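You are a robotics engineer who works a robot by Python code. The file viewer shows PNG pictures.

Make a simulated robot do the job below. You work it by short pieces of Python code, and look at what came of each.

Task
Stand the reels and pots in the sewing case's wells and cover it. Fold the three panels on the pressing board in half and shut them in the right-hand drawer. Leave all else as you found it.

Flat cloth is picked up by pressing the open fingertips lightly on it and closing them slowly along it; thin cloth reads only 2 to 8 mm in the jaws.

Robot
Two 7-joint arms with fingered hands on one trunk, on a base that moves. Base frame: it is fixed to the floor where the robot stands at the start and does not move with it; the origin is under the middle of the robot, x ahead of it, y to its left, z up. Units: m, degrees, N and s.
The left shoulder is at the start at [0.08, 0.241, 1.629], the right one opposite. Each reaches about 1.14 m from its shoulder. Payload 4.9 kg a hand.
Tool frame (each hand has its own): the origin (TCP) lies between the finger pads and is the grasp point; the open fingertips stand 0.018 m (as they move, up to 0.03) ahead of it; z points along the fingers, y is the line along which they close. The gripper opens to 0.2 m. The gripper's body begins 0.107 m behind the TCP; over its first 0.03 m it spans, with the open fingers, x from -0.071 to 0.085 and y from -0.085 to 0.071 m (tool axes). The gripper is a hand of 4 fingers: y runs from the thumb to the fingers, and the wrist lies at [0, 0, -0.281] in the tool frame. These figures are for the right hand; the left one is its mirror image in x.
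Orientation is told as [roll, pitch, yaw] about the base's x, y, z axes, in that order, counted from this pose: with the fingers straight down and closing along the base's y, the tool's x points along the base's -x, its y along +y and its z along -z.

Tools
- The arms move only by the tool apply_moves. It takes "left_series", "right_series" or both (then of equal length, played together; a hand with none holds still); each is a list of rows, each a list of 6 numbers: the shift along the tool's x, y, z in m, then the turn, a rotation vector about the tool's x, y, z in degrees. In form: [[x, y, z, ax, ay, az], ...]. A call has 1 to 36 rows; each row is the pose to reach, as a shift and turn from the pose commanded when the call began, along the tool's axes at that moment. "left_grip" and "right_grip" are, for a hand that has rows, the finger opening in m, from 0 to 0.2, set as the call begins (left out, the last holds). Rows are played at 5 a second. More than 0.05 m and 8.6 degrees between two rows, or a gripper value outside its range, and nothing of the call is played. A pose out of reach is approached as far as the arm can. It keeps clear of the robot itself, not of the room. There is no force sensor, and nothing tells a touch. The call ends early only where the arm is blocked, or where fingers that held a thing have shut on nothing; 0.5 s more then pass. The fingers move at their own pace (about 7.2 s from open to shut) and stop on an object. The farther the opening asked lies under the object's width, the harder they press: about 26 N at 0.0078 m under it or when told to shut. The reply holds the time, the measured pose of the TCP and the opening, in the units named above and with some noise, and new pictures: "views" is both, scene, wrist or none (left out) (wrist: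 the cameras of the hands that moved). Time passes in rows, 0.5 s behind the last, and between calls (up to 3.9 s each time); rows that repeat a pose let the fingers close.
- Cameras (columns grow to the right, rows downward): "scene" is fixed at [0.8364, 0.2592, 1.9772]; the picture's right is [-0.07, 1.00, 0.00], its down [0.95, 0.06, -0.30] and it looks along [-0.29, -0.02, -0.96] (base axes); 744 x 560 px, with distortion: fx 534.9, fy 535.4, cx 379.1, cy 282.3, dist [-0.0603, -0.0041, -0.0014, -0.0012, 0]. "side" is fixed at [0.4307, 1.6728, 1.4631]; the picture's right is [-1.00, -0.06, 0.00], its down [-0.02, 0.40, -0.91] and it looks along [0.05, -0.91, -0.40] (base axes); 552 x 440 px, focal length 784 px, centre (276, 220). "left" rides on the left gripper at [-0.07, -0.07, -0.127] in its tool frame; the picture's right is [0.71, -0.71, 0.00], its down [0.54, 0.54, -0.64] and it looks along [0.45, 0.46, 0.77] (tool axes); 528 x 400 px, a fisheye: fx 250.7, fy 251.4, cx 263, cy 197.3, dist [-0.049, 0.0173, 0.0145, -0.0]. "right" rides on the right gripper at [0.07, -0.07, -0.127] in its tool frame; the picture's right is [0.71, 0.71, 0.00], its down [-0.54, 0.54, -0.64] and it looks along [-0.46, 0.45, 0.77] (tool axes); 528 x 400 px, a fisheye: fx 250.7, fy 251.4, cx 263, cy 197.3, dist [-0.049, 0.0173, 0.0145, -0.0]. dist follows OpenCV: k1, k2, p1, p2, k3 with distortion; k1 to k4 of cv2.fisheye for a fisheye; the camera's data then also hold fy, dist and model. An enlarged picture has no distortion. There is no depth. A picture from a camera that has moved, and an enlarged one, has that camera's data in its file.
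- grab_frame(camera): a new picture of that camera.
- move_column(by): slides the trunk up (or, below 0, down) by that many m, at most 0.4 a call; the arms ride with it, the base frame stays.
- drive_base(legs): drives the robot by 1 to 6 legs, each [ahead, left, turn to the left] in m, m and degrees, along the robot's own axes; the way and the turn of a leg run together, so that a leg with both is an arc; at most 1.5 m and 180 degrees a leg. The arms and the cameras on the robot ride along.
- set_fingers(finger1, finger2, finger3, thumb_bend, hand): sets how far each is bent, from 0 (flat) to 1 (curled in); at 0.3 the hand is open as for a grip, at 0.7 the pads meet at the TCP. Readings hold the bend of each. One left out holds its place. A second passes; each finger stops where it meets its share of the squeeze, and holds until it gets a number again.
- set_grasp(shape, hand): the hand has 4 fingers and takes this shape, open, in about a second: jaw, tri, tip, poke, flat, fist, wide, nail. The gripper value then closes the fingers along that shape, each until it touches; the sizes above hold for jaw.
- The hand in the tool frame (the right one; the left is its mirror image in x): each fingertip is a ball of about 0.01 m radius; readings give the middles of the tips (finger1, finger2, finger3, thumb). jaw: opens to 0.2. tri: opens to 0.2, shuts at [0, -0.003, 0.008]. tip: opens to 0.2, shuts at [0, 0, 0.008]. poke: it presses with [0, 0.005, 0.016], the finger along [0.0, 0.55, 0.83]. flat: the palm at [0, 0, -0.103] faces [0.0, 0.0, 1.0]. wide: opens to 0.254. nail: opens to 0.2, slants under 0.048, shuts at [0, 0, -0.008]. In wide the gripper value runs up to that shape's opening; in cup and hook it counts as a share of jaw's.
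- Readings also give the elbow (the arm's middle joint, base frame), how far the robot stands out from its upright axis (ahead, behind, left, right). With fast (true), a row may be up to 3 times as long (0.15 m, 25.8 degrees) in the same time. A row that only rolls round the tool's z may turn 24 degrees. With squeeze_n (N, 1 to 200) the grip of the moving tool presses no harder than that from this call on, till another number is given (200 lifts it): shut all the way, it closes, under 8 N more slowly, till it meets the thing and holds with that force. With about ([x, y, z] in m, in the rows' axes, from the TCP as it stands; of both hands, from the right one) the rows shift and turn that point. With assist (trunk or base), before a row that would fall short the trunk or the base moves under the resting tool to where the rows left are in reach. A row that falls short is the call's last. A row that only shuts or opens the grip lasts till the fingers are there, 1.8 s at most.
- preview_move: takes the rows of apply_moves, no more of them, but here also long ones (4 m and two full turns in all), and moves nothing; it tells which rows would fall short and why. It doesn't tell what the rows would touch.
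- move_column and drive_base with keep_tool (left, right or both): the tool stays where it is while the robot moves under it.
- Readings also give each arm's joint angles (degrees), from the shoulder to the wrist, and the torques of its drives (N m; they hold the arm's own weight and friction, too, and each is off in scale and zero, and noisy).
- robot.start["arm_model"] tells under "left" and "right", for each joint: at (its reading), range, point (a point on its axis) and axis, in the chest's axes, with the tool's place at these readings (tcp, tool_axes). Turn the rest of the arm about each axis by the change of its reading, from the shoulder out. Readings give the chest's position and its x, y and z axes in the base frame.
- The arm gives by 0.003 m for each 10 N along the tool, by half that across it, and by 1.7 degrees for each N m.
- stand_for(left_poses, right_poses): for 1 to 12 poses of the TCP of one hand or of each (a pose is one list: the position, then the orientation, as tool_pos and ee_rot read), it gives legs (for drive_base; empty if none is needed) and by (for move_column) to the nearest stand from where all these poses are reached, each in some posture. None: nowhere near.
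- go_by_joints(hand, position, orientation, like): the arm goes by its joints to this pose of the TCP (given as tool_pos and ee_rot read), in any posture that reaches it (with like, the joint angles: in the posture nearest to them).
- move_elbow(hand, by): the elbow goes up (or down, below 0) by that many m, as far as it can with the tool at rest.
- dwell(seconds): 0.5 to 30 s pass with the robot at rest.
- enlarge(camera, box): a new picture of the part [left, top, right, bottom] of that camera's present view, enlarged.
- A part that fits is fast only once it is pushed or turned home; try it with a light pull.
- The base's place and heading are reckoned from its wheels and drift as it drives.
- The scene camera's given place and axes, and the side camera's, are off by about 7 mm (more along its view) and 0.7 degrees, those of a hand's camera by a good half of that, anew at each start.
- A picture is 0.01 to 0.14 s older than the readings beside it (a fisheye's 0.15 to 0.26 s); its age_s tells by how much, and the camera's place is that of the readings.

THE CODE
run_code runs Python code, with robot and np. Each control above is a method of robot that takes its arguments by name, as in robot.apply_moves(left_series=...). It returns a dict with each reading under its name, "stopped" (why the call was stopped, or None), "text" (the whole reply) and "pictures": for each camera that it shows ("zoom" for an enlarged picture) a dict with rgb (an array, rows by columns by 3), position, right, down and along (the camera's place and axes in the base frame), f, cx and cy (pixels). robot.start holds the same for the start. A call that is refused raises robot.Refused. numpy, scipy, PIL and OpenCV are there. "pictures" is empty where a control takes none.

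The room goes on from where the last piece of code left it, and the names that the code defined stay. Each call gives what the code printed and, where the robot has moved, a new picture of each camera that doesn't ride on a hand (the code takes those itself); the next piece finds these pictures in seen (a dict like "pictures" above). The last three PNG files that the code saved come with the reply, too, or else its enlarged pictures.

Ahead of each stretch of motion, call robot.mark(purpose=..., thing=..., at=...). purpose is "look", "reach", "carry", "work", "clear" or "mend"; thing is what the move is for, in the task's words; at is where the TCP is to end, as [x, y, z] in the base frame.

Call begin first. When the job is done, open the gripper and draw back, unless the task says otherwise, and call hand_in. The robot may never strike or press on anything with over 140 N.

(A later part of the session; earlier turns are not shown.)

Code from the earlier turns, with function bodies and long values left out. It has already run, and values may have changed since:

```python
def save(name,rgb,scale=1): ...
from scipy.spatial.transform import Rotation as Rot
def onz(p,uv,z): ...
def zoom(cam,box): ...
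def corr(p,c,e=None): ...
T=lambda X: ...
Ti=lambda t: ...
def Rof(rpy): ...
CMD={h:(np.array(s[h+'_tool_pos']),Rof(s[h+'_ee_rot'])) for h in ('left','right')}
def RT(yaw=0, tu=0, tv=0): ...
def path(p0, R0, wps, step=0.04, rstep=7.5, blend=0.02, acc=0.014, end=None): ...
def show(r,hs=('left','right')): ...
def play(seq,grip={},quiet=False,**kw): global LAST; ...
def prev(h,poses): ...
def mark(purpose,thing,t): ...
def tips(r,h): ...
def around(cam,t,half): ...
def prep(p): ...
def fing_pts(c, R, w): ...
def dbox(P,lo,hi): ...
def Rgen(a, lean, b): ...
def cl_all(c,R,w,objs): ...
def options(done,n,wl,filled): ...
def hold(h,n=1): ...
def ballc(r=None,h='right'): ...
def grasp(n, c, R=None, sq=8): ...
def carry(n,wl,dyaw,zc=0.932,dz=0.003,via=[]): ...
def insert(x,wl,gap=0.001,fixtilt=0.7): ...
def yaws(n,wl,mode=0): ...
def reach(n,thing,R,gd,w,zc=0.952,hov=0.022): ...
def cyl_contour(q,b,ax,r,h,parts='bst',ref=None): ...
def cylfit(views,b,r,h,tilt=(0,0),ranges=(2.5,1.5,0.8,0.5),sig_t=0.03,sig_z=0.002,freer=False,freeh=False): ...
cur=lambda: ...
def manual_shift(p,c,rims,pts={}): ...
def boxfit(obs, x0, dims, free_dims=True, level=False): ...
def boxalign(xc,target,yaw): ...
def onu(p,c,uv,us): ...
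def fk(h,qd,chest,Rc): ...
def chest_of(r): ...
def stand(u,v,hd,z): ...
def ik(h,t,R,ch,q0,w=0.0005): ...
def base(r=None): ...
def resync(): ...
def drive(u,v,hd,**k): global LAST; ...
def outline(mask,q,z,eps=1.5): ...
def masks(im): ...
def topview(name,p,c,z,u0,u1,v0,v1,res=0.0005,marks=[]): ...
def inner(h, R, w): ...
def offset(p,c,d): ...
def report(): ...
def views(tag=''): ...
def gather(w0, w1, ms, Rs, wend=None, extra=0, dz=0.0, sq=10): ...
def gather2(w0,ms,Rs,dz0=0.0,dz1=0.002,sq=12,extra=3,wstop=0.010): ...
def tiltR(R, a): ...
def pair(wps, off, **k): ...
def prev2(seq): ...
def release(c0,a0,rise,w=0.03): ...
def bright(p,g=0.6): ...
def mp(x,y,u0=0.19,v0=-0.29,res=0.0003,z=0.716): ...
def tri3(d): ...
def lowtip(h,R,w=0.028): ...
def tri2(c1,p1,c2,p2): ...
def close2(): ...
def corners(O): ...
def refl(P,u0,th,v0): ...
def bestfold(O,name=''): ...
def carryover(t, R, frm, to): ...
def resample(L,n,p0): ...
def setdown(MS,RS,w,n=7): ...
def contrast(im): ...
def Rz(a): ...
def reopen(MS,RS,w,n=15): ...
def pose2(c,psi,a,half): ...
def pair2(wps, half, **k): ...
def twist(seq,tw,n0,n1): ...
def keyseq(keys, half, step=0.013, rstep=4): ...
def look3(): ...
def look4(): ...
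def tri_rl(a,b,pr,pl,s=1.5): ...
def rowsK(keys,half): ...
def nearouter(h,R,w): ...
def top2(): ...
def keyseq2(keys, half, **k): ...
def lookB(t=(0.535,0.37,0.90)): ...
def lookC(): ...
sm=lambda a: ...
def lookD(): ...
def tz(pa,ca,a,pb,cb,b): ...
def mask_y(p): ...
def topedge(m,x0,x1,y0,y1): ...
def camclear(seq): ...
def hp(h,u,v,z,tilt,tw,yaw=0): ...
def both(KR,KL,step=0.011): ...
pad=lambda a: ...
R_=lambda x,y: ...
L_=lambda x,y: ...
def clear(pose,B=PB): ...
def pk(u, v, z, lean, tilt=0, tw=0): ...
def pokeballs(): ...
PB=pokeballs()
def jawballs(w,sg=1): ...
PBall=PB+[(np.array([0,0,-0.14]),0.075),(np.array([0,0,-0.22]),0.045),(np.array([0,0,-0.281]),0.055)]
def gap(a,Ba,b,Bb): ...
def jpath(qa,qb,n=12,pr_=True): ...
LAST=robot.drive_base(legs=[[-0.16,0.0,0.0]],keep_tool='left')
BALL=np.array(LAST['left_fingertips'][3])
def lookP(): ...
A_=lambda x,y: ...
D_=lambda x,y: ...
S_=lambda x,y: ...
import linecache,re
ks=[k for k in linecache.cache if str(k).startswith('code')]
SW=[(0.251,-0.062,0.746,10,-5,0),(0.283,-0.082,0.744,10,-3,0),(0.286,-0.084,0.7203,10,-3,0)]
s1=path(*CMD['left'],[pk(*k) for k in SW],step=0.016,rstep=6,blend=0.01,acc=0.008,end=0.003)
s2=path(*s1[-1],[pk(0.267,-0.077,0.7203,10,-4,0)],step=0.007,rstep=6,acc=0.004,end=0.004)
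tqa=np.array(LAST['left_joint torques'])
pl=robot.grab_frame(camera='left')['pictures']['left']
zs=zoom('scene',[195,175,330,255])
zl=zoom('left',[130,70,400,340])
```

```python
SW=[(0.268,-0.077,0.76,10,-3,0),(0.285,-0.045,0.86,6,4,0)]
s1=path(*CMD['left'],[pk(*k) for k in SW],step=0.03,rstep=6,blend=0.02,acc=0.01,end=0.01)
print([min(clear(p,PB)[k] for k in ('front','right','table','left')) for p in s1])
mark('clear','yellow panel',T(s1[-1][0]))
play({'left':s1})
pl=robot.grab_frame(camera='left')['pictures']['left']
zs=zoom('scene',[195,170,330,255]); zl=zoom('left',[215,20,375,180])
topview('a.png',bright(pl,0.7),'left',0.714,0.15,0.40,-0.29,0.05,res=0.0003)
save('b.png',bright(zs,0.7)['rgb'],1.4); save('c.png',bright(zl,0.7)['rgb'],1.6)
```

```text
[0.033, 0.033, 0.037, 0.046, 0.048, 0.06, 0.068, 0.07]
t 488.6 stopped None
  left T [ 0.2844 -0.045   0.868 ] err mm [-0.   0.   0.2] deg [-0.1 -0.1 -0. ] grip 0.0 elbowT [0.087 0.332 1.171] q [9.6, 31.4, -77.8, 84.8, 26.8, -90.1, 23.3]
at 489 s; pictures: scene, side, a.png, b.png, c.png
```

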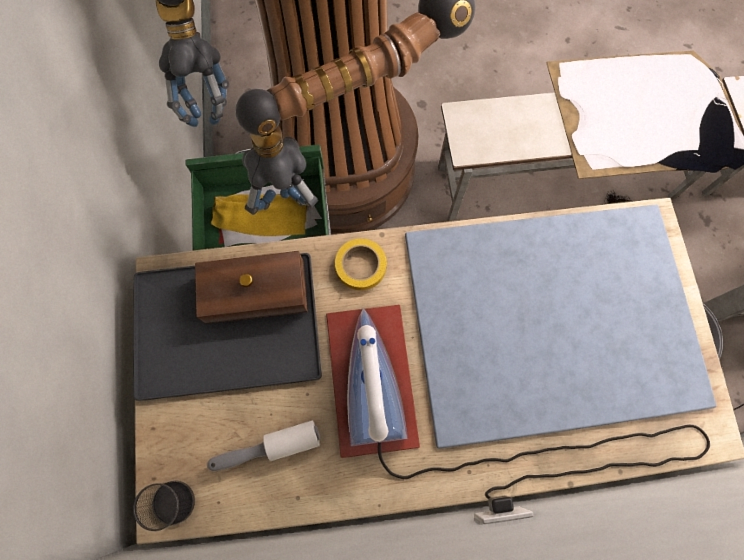

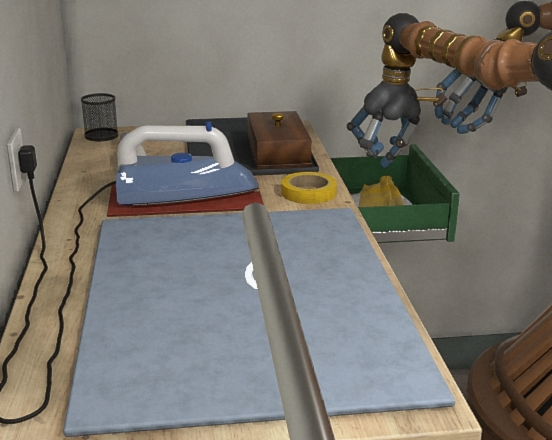

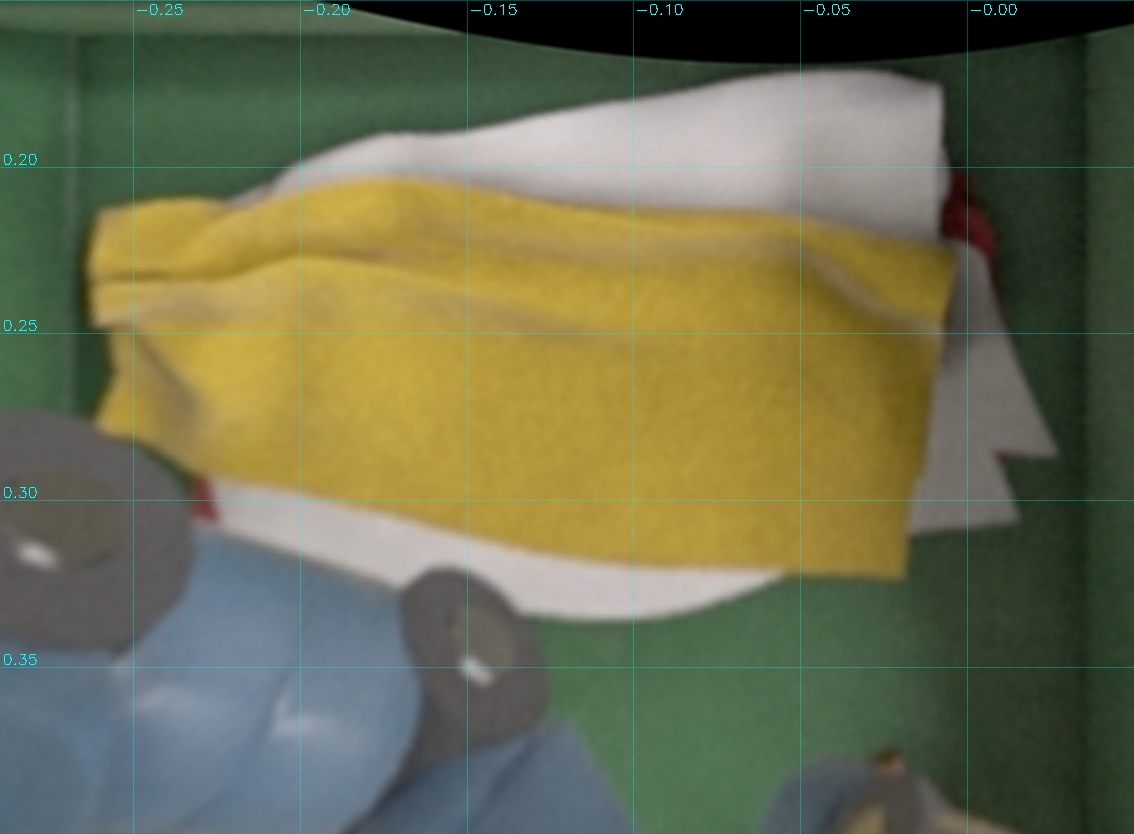

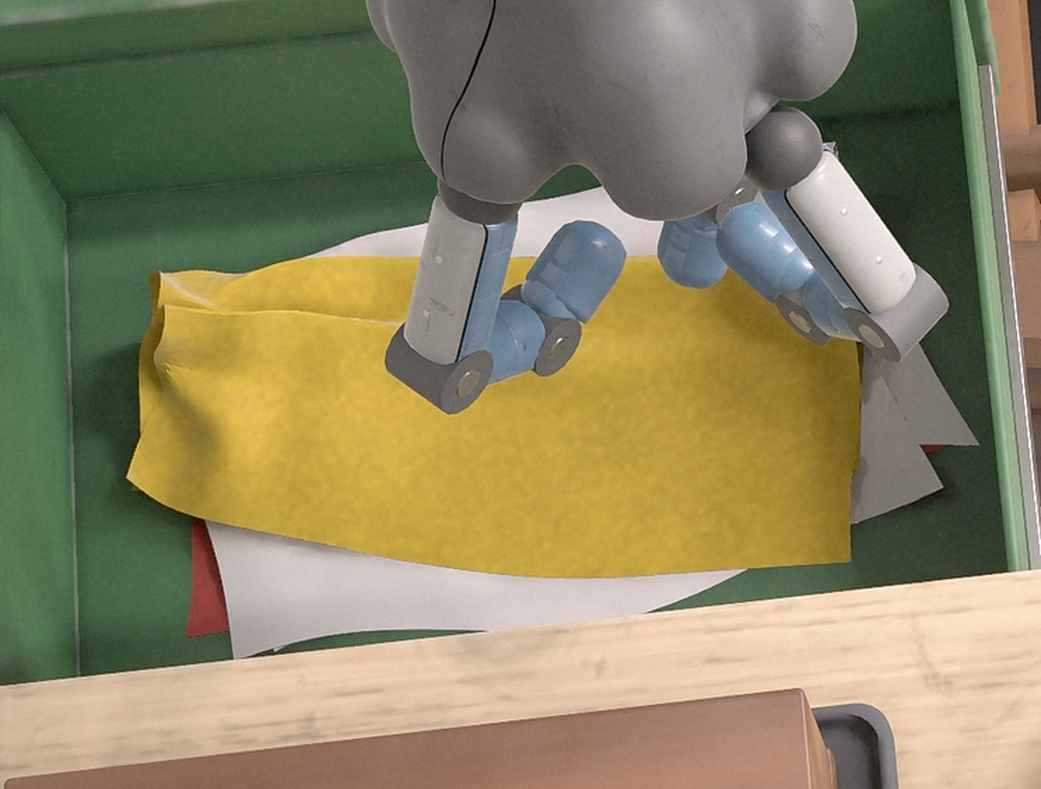

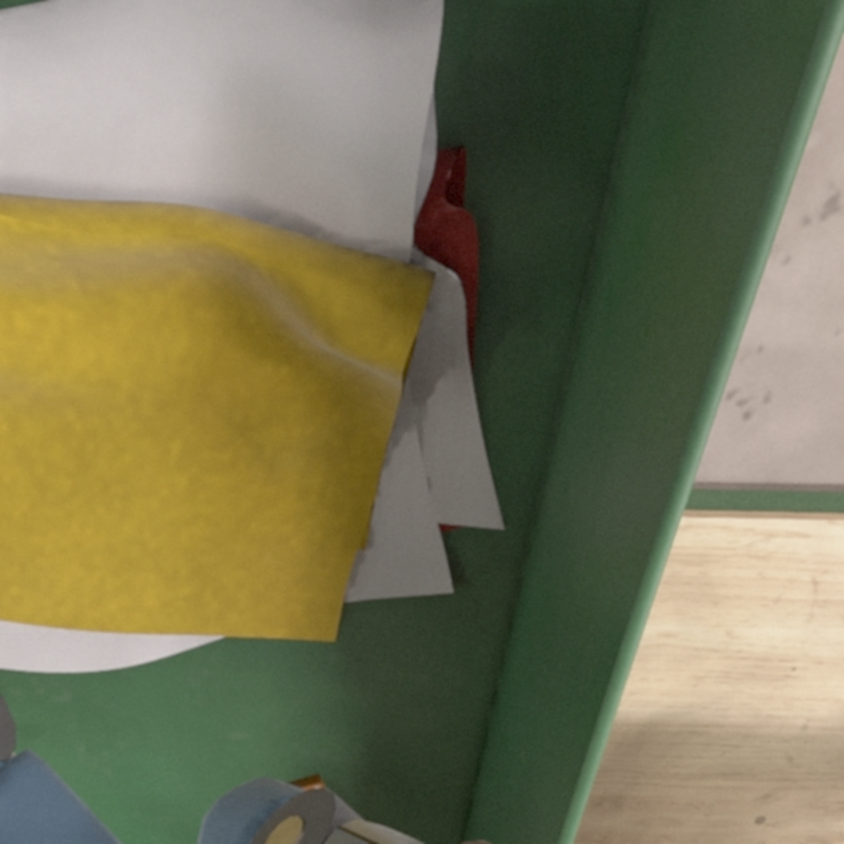

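```python
SW=[(0.256,-0.052,0.775,5,-14,0),(0.248,-0.052,0.7245,4,-18,0)]
s1=path(*CMD['left'],[pk(*k) for k in SW],step=0.026,rstep=6,blend=0.015,acc=0.01,end=0.004)
s2=path(*s1[-1],[pk(0.217,-0.051,0.7245,4,-24,0)],step=0.008,rstep=6,acc=0.005,end=0.004)
for p in s1+s2: print(T(p[0]+p[1]@BALL).round(3),{k:v for k,v in clear(p,PB).items() if k in('front','left','table','low')},clear(p,PBall)['table'])
print(prev('left',s1+s2))
```

```text
[ 0.283 -0.045  0.855] {'front': 0.096, 'left': 0.095, 'table': 0.067, 'low': 0.876} 0.067
[ 0.278 -0.047  0.841] {'front': 0.085, 'left': 0.081, 'table': 0.058, 'low': 0.864} 0.058
[ 0.271 -0.048  0.818] {'front': 0.07, 'left': 0.061, 'table': 0.047, 'low': 0.837} 0.047
[ 0.263 -0.05   0.794] {'front': 0.055, 'left': 0.043, 'table': 0.047, 'low': 0.809} 0.047
[ 0.256 -0.052  0.774] {'front': 0.045, 'left': 0.026, 'table': 0.05, 'low': 0.785} 0.047
[ 0.253 -0.052  0.756] {'front': 0.036, 'left': 0.016, 'table': 0.055, 'low': 0.766} 0.039
[ 0.251 -0.052  0.742] {'front': 0.032, 'left': 0.015, 'table': 0.058, 'low': 0.751} 0.035
[ 0.249 -0.052  0.733] {'front': 0.031, 'left': 0.015, 'table': 0.06, 'low': 0.74} 0.033
[ 0.248 -0.052  0.727] {'front': 0.03, 'left': 0.015, 'table': 0.061, 'low': 0.734} 0.032
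[ 0.248 -0.052  0.724] {'front': 0.03, 'left': 0.016, 'table': 0.062, 'low': 0.731} 0.032
[ 0.246 -0.052  0.724] {'front': 0.029, 'left': 0.015, 'table': 0.064, 'low': 0.731} 0.033
[ 0.239 -0.052  0.724] {'front': 0.024, 'left': 0.015, 'table': 0.068, 'low': 0.73} 0.036
[ 0.232 -0.051  0.724] {'front': 0.018, 'left': 0.015, 'table': 0.074, 'low': 0.729} 0.04
[ 0.224 -0.051  0.724] {'front': 0.013, 'left': 0.015, 'table': 0.079, 'low': 0.727} 0.044
[ 0.219 -0.051  0.724] {'front': 0.009, 'left': 0.015, 'table': 0.083, 'low': 0.726} 0.047
[ 0.217 -0.051  0.724] {'front': 0.007, 'left': 0.015, 'table': 0.084, 'low': 0.726} 0.048
every row is in reach
left fingertips at the last pose, as now bent (base frame): [[0.223, -0.036, 0.776], [0.267, -0.029, 0.757], [0.26, 0.018, 0.757], [0.223, -0.01, 0.724]]
at 489 s; pictures: scene, side
```

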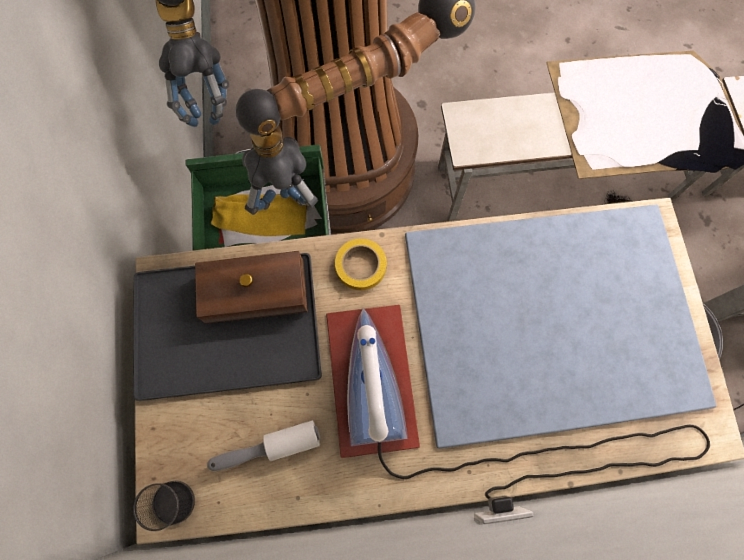

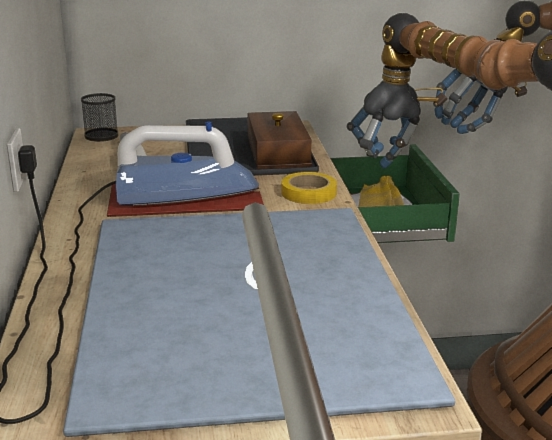

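```python
s2=path(*s1[-1],[pk(0.219,-0.051,0.7245,4,-24,0)],step=0.008,rstep=6,acc=0.005,end=0.004)
mark('mend','yellow panel',T(s2[-1][0]))
play({'left':s1+s2})
print(LAST['left_fingertips'][3],T(tips(LAST,'left')[3]).round(4))
pl=robot.grab_frame(camera='left')['pictures']['left']
zs=zoom('scene',[195,170,330,255]); zl=zoom('left',[130,70,400,340])
topview('a.png',bright(pl,0.7),'left',0.716,0.15,0.40,-0.29,0.05,res=0.0003)
save('b.png',bright(zs,0.7)['rgb'],1.4); save('c.png',bright(zl,0.7)['rgb'],1.5)
```

```text
t 492.0 stopped None
  left T [ 0.2228 -0.0523  0.7309] err mm [ 0.7 -0.9 -0.8] deg [ 0.1 -0.1  0.1] grip 0.0 elbowT [0.108 0.207 1.209] q [-18.1, 38.1, -61.2, 35.9, 55.5, -79.3, 1.1]
[0.0001, 0.0, 0.0078] [ 0.2197 -0.0519  0.7237]
at 492 s; pictures: scene, side, a.png, b.png, c.png
```

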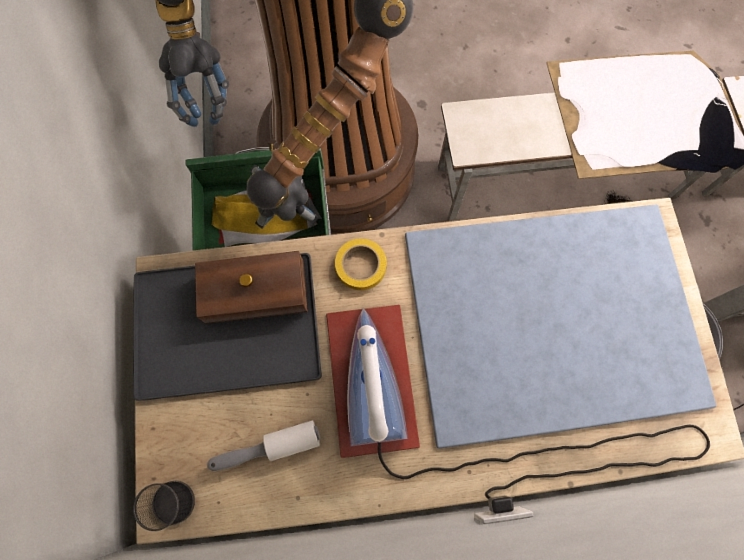

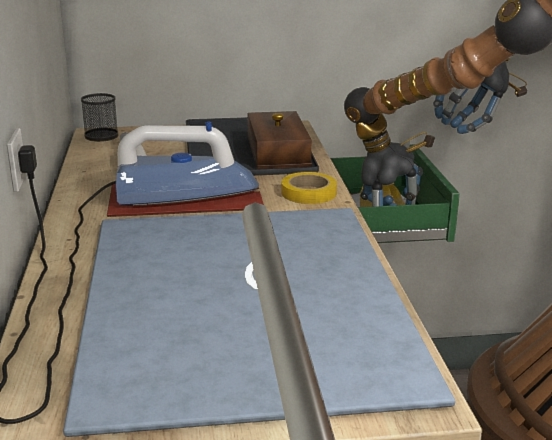

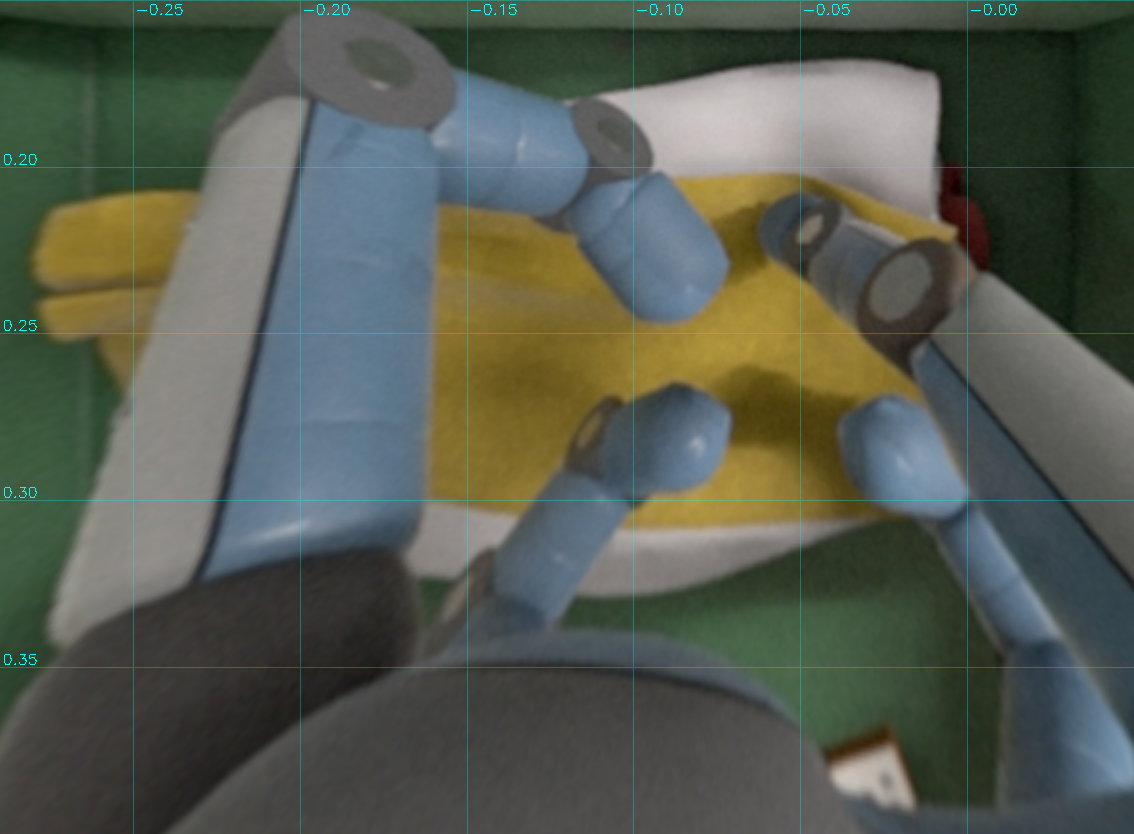

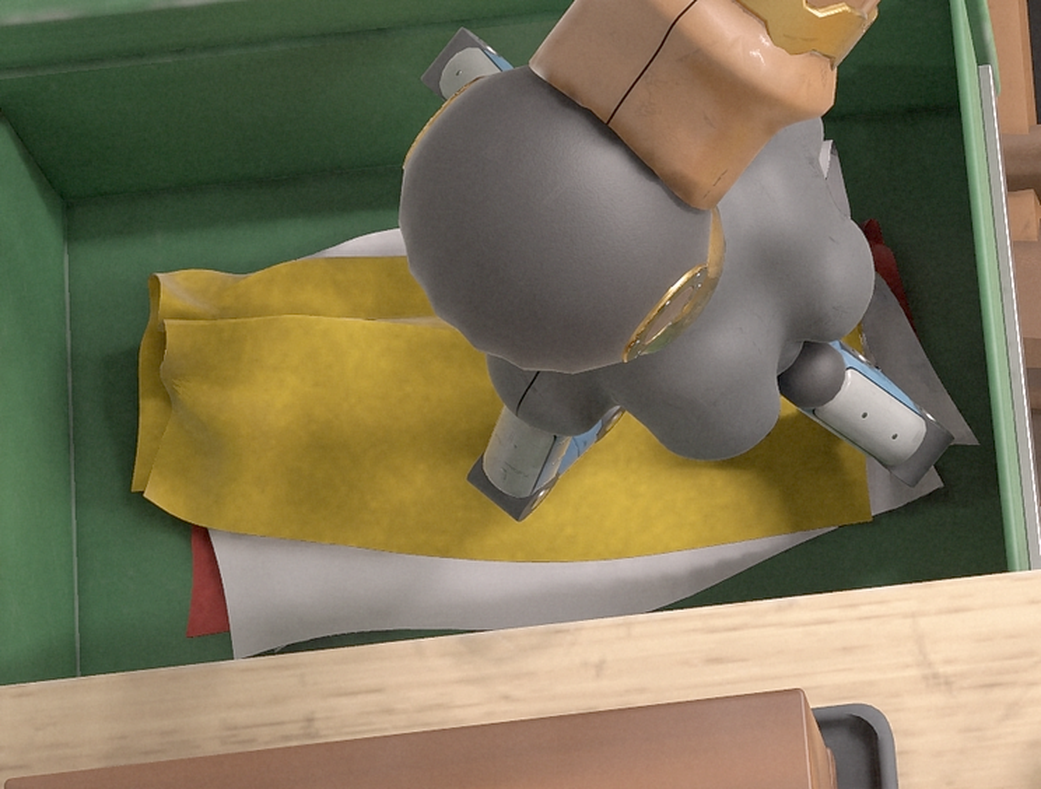

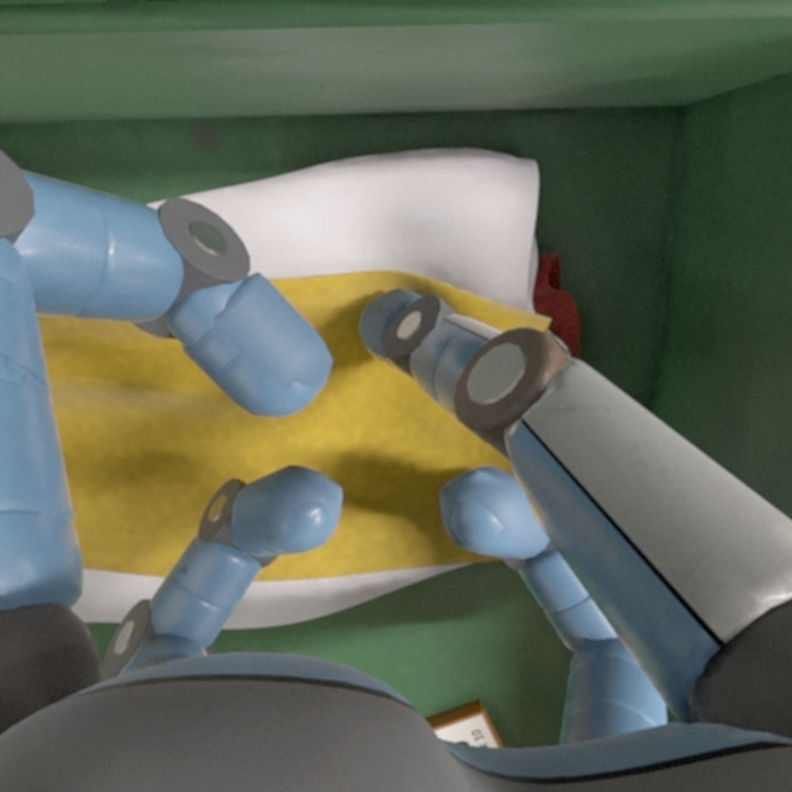

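```python
sl_=path(*CMD['left'],[pk(0.226,-0.052,0.775,4,-20,0),pk(0.25,-0.02,0.89,4,0,0),pk(0.25,0.30,1.0,4,12,0)],step=0.042,rstep=7,blend=0.03,acc=0.012)
print(len(sl_),[min(clear(p,PBall)[k] for k in ('front','right','table','left')) for p in sl_]); print(prev('left',sl_))
ch=(np.array(LAST['chest position']),np.array(LAST['chest axes']).T); qn=np.array(LAST['right_joint angles'])
for tm,tvm in (((0.03,-0.15,0.85),-46),((0.02,-0.145,0.83),-46),((0.025,-0.145,0.82),-44),((0.02,-0.145,0.81),-44)):
    qa,e,ela=ik('right',tm,RT(-45,tv=tvm),ch,np.array([0,-55,0,120,0,-20,-45]))
    for te,tve in (((0.05,-0.118,0.757),-85),((0.04,-0.118,0.757),-85)):
        qe,e2,ele=ik('right',te,RT(-45,tv=tve),ch,np.array([5,-35,-1,60,-5,60,-44]))
        print(tm,tvm,qa,ela,'->',te,qe,ele,jpath(qa,qe,pr_=False))
print(ik('right',(0.422,-0.118,0.757),RT(-45,tv=-85),ch,qe))
```

```text
16 [0.01, 0.015, 0.026, 0.049, 0.08, 0.102, 0.108, 0.118, 0.137, 0.15, 0.162, 0.174, 0.186, 0.195, 0.199, 0.201]
every row is in reach
left fingertips at the last pose, as now bent (base frame): [[0.164, 0.309, 1.039], [0.21, 0.319, 1.05], [0.2, 0.366, 1.051], [0.191, 0.341, 0.999]]
(0.03, -0.15, 0.85) -46 [ -1. -58.   0. 120.   0. -16. -45.] [-0.52 -0.15  1.27] -> (0.05, -0.118, 0.757) [  7. -36.  -3.  65.  -6.  56. -44.] [-0.39 -0.12  1.16] [0.008 0.079]
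(0.03, -0.15, 0.85) -46 [ -1. -58.   0. 120.   0. -16. -45.] [-0.52 -0.15  1.27] -> (0.04, -0.118, 0.757) [  7. -37.  -3.  65.  -6.  57. -44.] [-0.4  -0.12  1.17] [0.015 0.084]
(0.02, -0.145, 0.83) -46 [  0. -57.  -1. 117.  -0. -13. -46.] [-0.52 -0.14  1.27] -> (0.05, -0.118, 0.757) [  7. -36.  -3.  65.  -6.  56. -44.] [-0.39 -0.12  1.16] [0.007 0.081]
(0.02, -0.145, 0.83) -46 [  0. -57.  -1. 117.  -0. -13. -46.] [-0.52 -0.14  1.27] -> (0.04, -0.118, 0.757) [  7. -37.  -3.  65.  -6.  57. -44.] [-0.4  -0.12  1.17] [0.014 0.086]
(0.025, -0.145, 0.82) -44 [  0. -56.  -1. 116.  -0. -16. -46.] [-0.51 -0.14  1.26] -> (0.05, -0.118, 0.757) [  7. -36.  -3.  65.  -6.  56. -44.] [-0.39 -0.12  1.16] [0.003 0.083]
(0.025, -0.145, 0.82) -44 [  0. -56.  -1. 116.  -0. -16. -46.] [-0.51 -0.14  1.26] -> (0.04, -0.118, 0.757) [  7. -37.  -3.  65.  -6.  57. -44.] [-0.4  -0.12  1.17] [0.009 0.088]
(0.02, -0.145, 0.81) -44 [  0. -55.  -1. 114.  -0. -15. -46.] [-0.51 -0.14  1.26] -> (0.05, -0.118, 0.757) [  7. -36.  -3.  65.  -6.  56. -44.] [-0.39 -0.12  1.16] [0.001 0.084]
(0.02, -0.145, 0.81) -44 [  0. -55.  -1. 114.  -0. -15. -46.] [-0.51 -0.14  1.26] -> (0.04, -0.118, 0.757) [  7. -37.  -3.  65.  -6.  57. -44.] [-0.4  -0.12  1.17] [0.007 0.089]
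(array([ -2.,   0.,  -4.,  45.,   9.,  40., -52.]), np.float64(0.0), array([-0.12, -0.15,  1.1 ]))
at 492 s; pictures: scene, side
```

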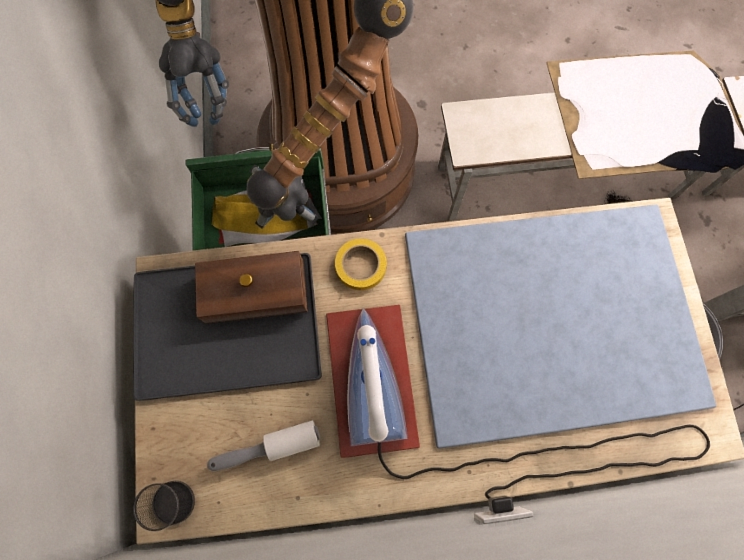

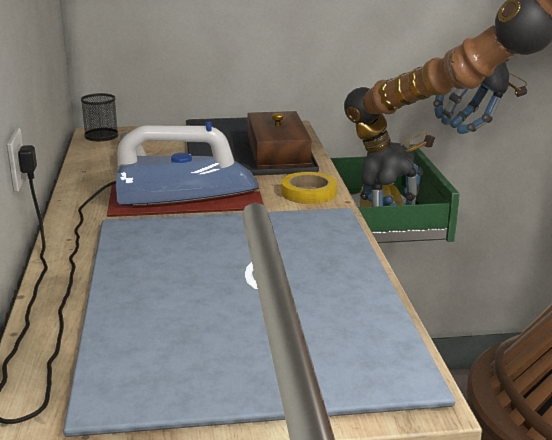

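```python
mark('clear','yellow panel',T(sl_[-1][0]))
play({'left':sl_})
LAST=robot.set_grasp(shape='jaw',hand='left')
print(LAST['left_grip_width'],LAST['left_shape'])
zs=zoom('scene',[185,150,335,255]); zd=around('side',np.array([0.27,-0.15,0.76]),40); pl=robot.grab_frame(camera='left')['pictures']['left']
topview('a.png',bright(zs,0.7),'scene',0.716,0.13,0.37,-0.30,0.06,res=0.0003)
save('b.png',bright(zs,0.7)['rgb'],1.5); save('c.png',bright(zd,0.7)['rgb'],1.4)
```

```text
t 495.7 stopped None
  left T [0.2492 0.3012 1.0068] err mm [ 0.8  1.5 -0.8] deg [-0.3 -0.  -0.1] grip 0.0 elbowT [-0.052  0.623  1.22 ] q [77.7, 45.1, -115.2, 130.1, 29.9, -97.9, 11.6]
0.1885 jaw
at 497 s; pictures: scene, side, a.png, b.png, c.png
```

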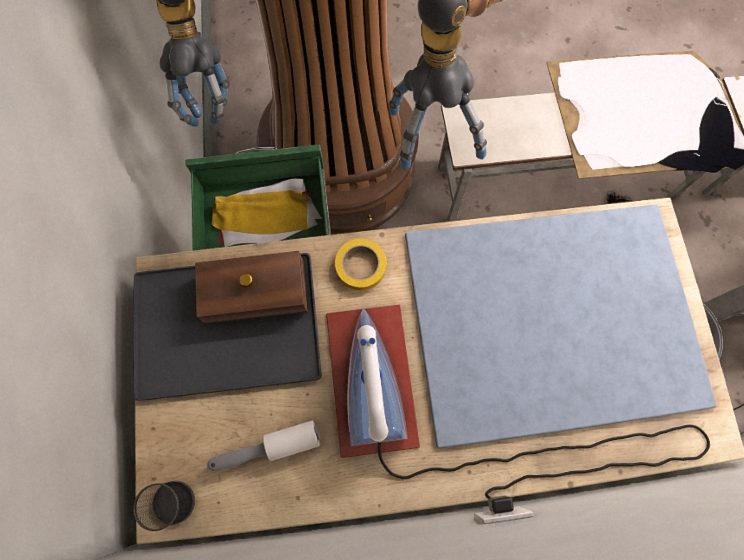

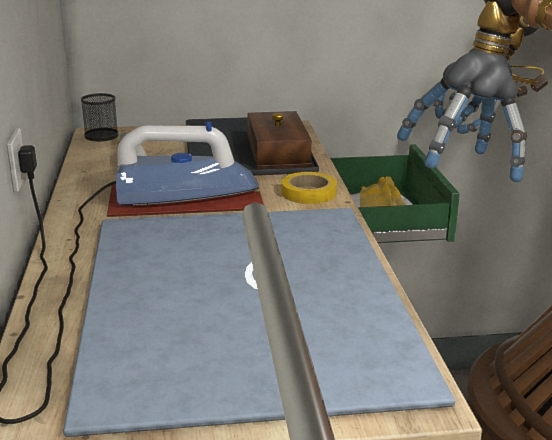

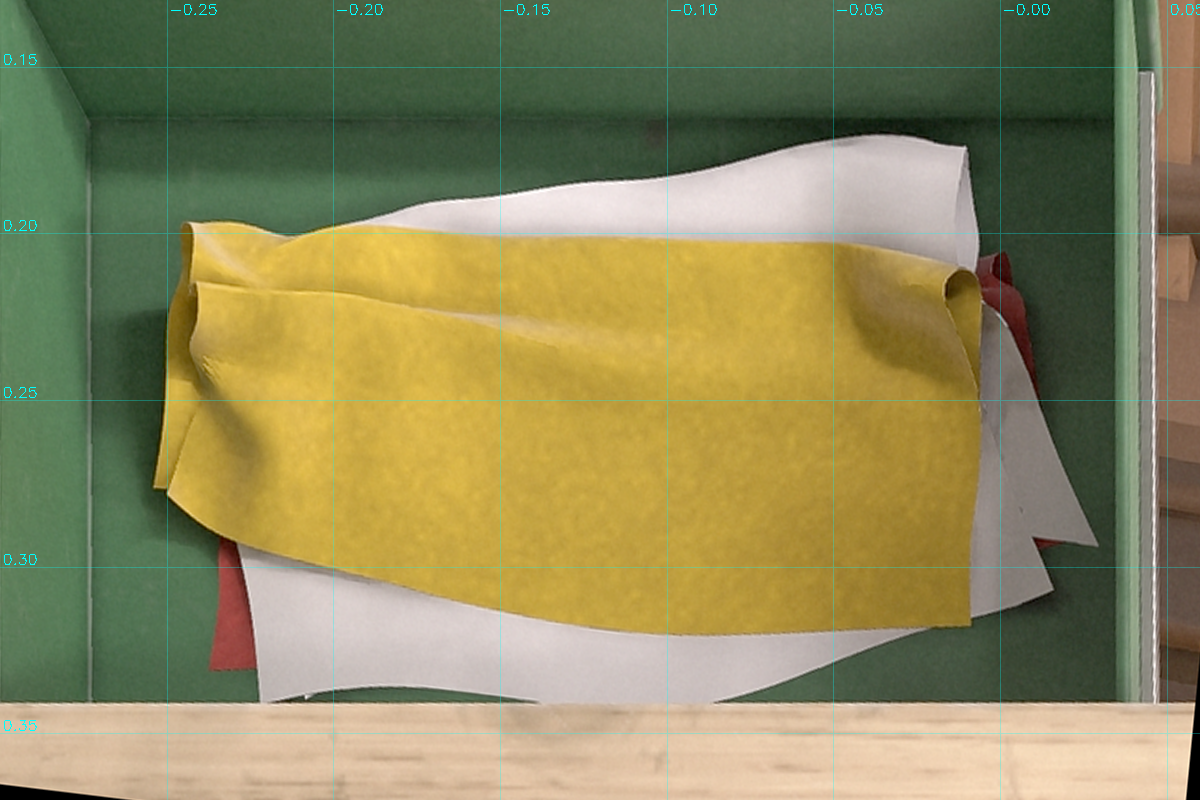

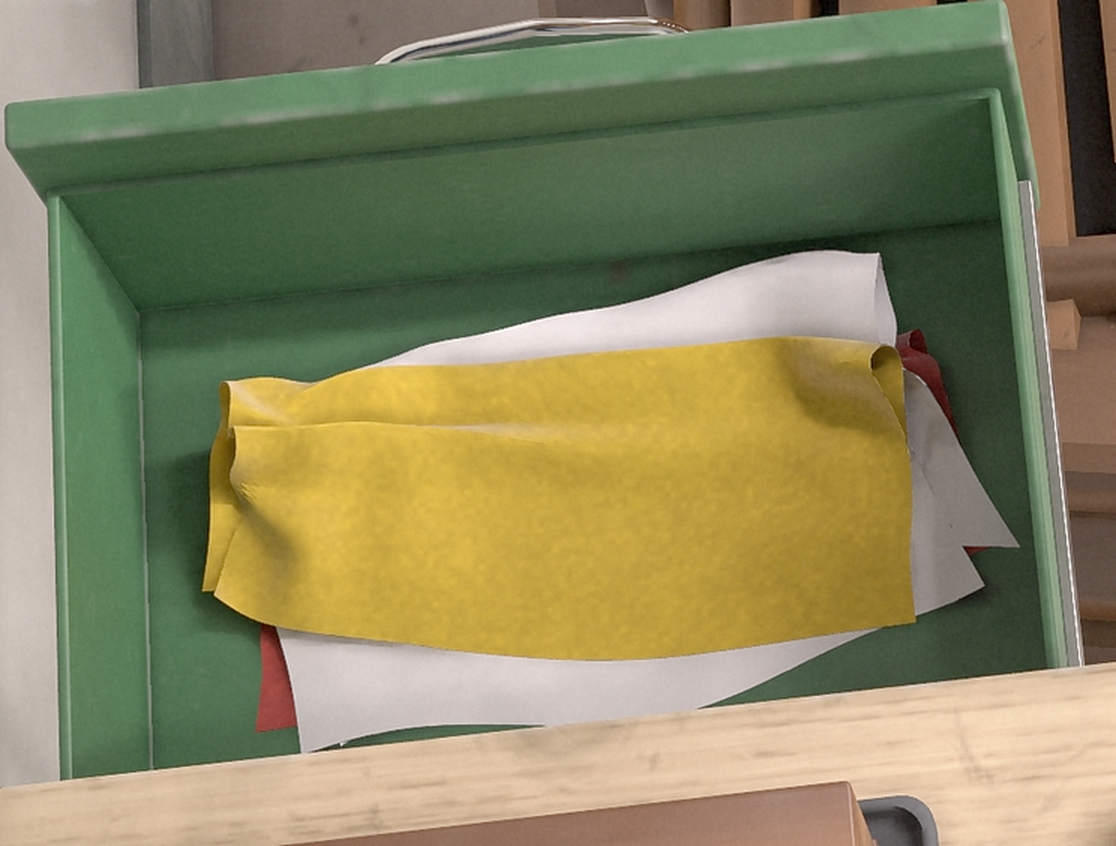

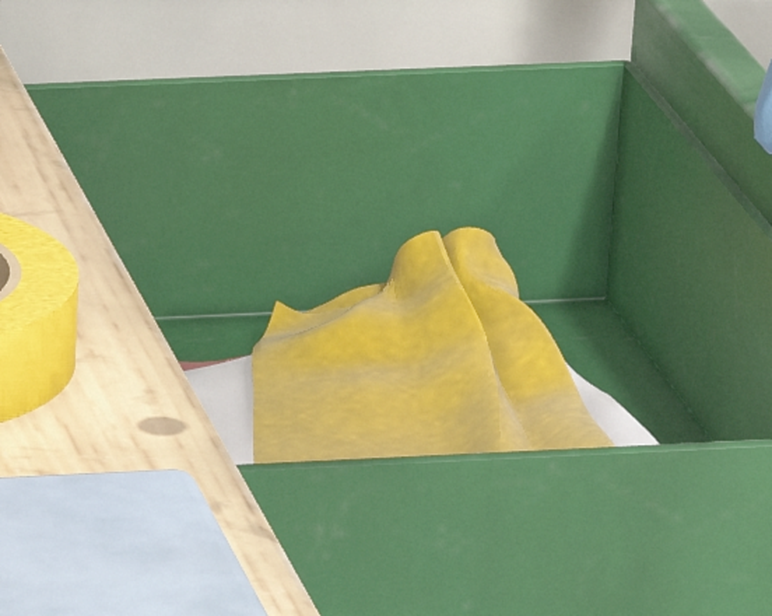

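```python
print('humps',tz(zs,'scene',(229/1.5,381/1.5),zd,'side',(470/1.4,227/1.4)),tz(zs,'scene',(238/1.5,427/1.5),zd,'side',(436/1.4,231/1.4)))
print('FR',tz(zs,'scene',(214/1.5,595/1.5),zd,'side',(277/1.4,301/1.4)))
resync(); ch=(np.array(LAST['chest position']),np.array(LAST['chest axes']).T); qn=np.array(LAST['right_joint angles'])
tA,RA=np.array([0.03,-0.15,0.86]),RT(-45,tv=-49); tB,RB=np.array([0.04,-0.118,0.757]),RT(-45,tv=-85)
qa,e,ela=ik('right',tA,RA,ch,np.array([0,-55,0,120,0,-20,-45])); qe,e2,ele=ik('right',tB,RB,ch,np.array([5,-35,-1,60,-5,60,-44]))
print(qn,qa,qe,e,e2); jpath(qn,qa,n=4); jpath(qa,qe,n=8)
```

```text
humps (array([ 0.2213, -0.2311,  0.7564]), np.float64(2.9)) (array([ 0.2355, -0.229 ,  0.7552]), np.float64(0.3))
FR (array([ 0.2828, -0.2473,  0.7256]), np.float64(0.2))
[  4.3 -49.4   8.7 133.3  13.8 -52.8 -58.7] [ -1. -59.   0. 120.   0. -12. -45.] [  7. -37.  -3.  65.  -6.  57. -44.] 0.0 0.0
0.0 [ 0.072 -0.212  0.907] [ 0.53 -0.   -0.85] elbow [-0.48 -0.13  1.23] 0.093 0.114 0.124 gap 0.387
0.25 [ 0.067 -0.203  0.889] [ 0.59 -0.03 -0.81] elbow [-0.49 -0.13  1.24] 0.081 0.097 0.116 gap 0.383
0.5 [ 0.059 -0.19   0.876] [ 0.65 -0.04 -0.76] elbow [-0.5  -0.14  1.25] 0.076 0.086 0.118 gap 0.376
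0.75 [ 0.046 -0.17   0.867] [ 0.7  -0.03 -0.71] elbow [-0.51 -0.14  1.27] 0.08 0.083 0.13 gap 0.367
1.0 [ 0.028 -0.146  0.862] [ 0.76  0.   -0.66] elbow [-0.53 -0.15  1.28] 0.094 0.089 0.154 gap 0.357
0.0 [ 0.028 -0.146  0.862] [ 0.76  0.   -0.66] elbow [-0.53 -0.15  1.28] 0.094 0.089 0.154 gap 0.357
0.12 [ 0.037 -0.145  0.838] [ 0.8  -0.   -0.59] elbow [-0.51 -0.14  1.26] 0.076 0.065 0.14 gap 0.362
0.25 [ 0.044 -0.143  0.818] [ 0.85 -0.01 -0.53] elbow [-0.5  -0.14  1.25] 0.064 0.045 0.131 gap 0.368
0.38 [ 0.049 -0.14   0.8  ] [ 0.89 -0.01 -0.46] elbow [-0.48 -0.13  1.23] 0.058 0.031 0.128 gap 0.374
0.5 [ 0.051 -0.137  0.785] [ 0.92 -0.01 -0.39] elbow [-0.47 -0.13  1.22] 0.057 0.025 0.129 gap 0.38
0.62 [ 0.052 -0.132  0.774] [ 0.95 -0.01 -0.32] elbow [-0.45 -0.12  1.2 ] 0.058 0.023 0.132 gap 0.385
0.75 [ 0.05  -0.127  0.766] [ 0.97 -0.01 -0.24] elbow [-0.43 -0.12  1.19] 0.061 0.02 0.138 gap 0.389
0.88 [ 0.046 -0.122  0.761] [ 0.99 -0.01 -0.16] elbow [-0.42 -0.12  1.18] 0.067 0.022 0.146 gap 0.393
1.0 [ 0.041 -0.116  0.759] [ 1.   -0.   -0.08] elbow [-0.4  -0.11  1.17] 0.074 0.028 0.154 gap 0.397
at 497 s; pictures: none, as the robot has not moved
```

```python
def byj(t,R,like):
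    global LAST
    e=Rot.from_matrix(R@Rof([0,0,0]).T).as_euler('xyz',degrees=True); assert np.abs(Rof(e)-R).max()<1e-6
    LAST=robot.go_by_joints(hand='right',position=Ti(np.array(t)).tolist(),orientation=e.tolist(),like=[float(x) for x in like])
    resync(); show(LAST,['right']); assert LAST['stopped'] is None, LAST['text']
mark('reach','drawer',[0.095,-0.118,0.757])
byj(tA,RA,qa)
qn=np.array(LAST['right_joint angles']); m=jpath(qn,qe,pr_=False); print(m)
assert m[0]>0.01 and T(LAST['right_elbow'])[1]>-0.25
byj(tB,RB,qe)
pr=robot.grab_frame(camera='right')['pictures']['right']; zs=zoom('scene',[170,70,350,205]); zd=around('side',np.array([0.08,-0.117,0.757]),45)
save('a.png',bright(pr,0.8)['rgb'],1.8); save('b.png',bright(zs,0.8)['rgb'],1.3); save('c.png',zd['rgb'],1.4)
```

```text
t 499.4 stopped None
  right T [ 0.0298 -0.1496  0.8604] err mm [0. 0. 0.] deg [0. 0. 0.] grip 0.0458 elbowT [-0.523 -0.149  1.281] q [-0.8, -58.9, 0.4, 119.7, 2.0, -11.8, -46.8]
[0.02  0.361]
t 502.1 stopped None
  right T [ 0.0401 -0.118   0.7565] err mm [0. 0. 0.] deg [0. 0. 0.] grip 0.0458 elbowT [-0.396 -0.117  1.166] q [6.3, -37.0, -2.7, 64.8, -5.6, 57.1, -44.0]
at 502 s; pictures: scene, side, a.png, b.png, c.png
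```

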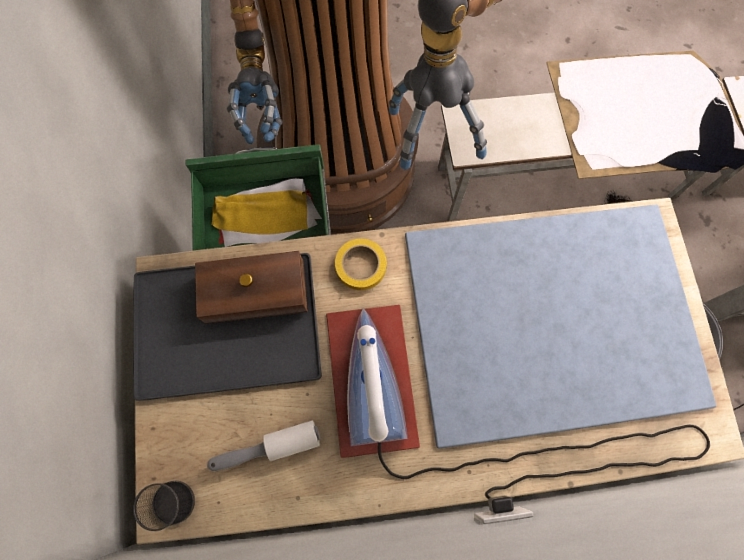

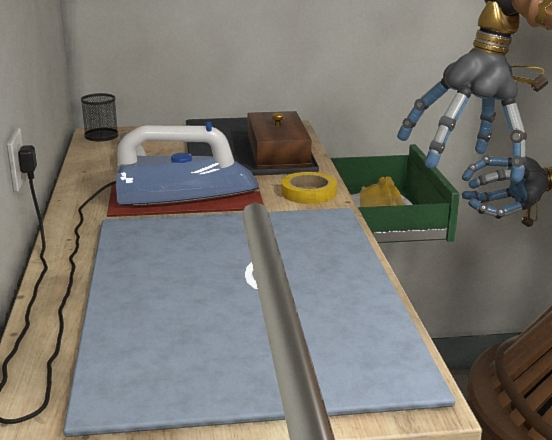

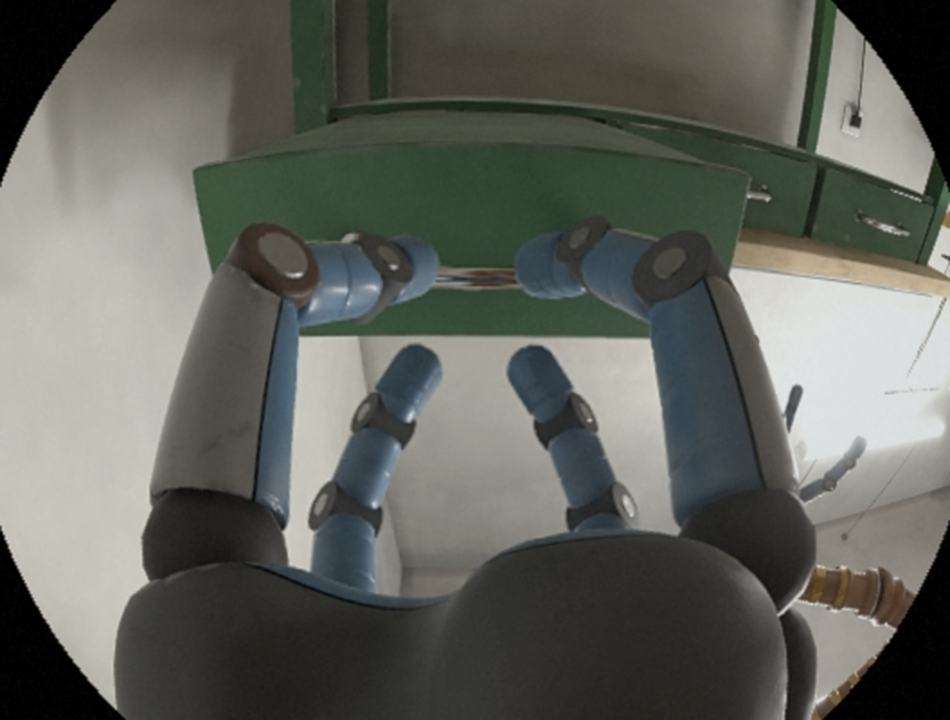

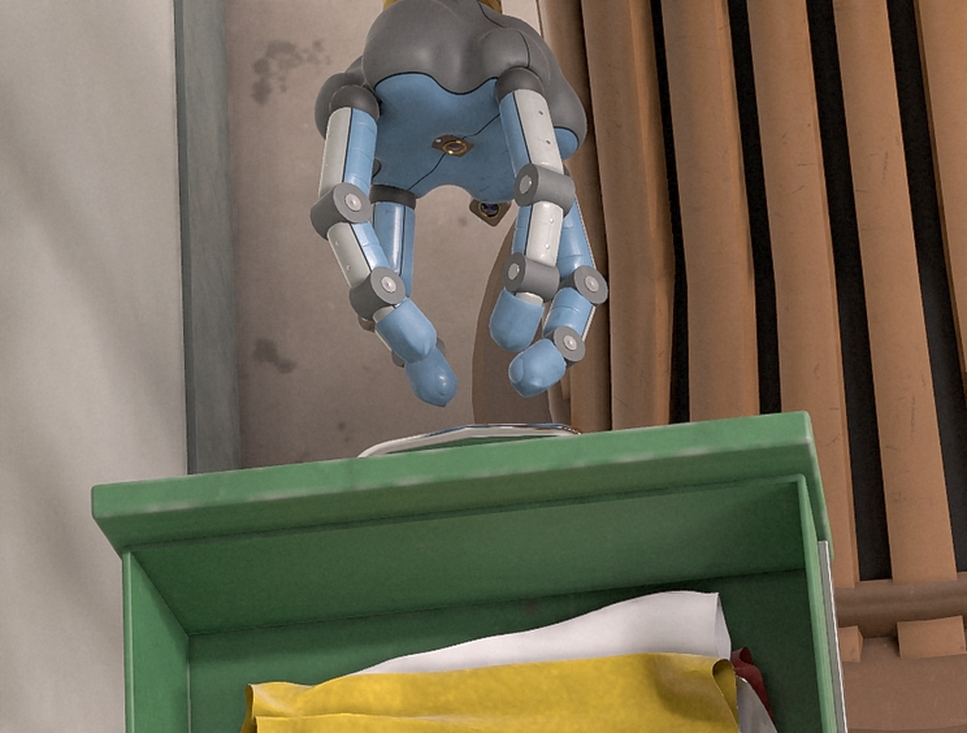

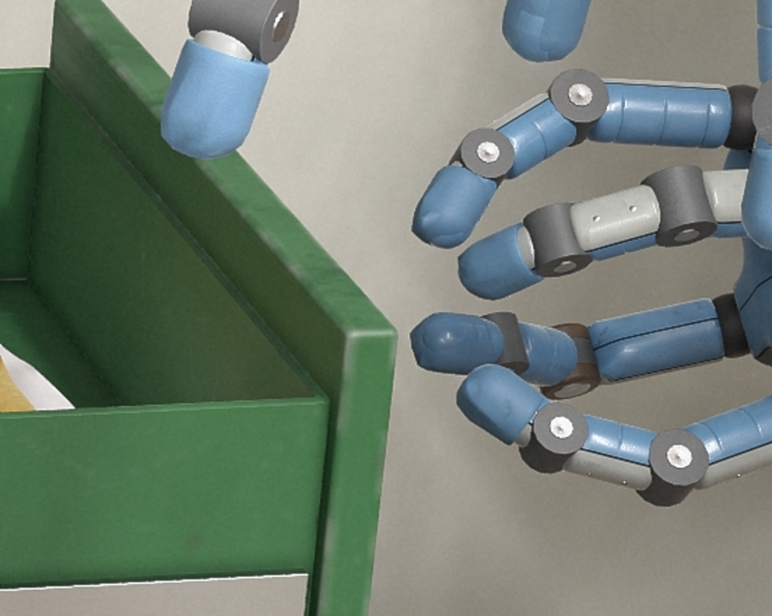

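```python
zr=zoom('right',[225,115,305,195]); zr2=zoom('right',[390,75,528,165]); zs=zoom('scene',[225,135,290,170])
save('a.png',bright(zr,0.8)['rgb'],1.5); save('b.png',bright(zr2,0.7)['rgb'],1.6); save('c.png',bright(zs,0.8)['rgb'],1.3)
qr=corr(pr,'right')
print('bar',T(onz(qr,np.array([476,278])/1.8,0.757)).round(4))
print('front top edge',T(onz(qr,np.array([476,336])/1.8,0.815)).round(4))
print(T(qr['position']).round(3))
```

```text
bar [ 0.0897 -0.1179  0.757 ]
front top edge [ 0.1327 -0.1169  0.815 ]
[-0.099 -0.12   0.671]
at 502 s; pictures: a.png, b.png, c.png
```

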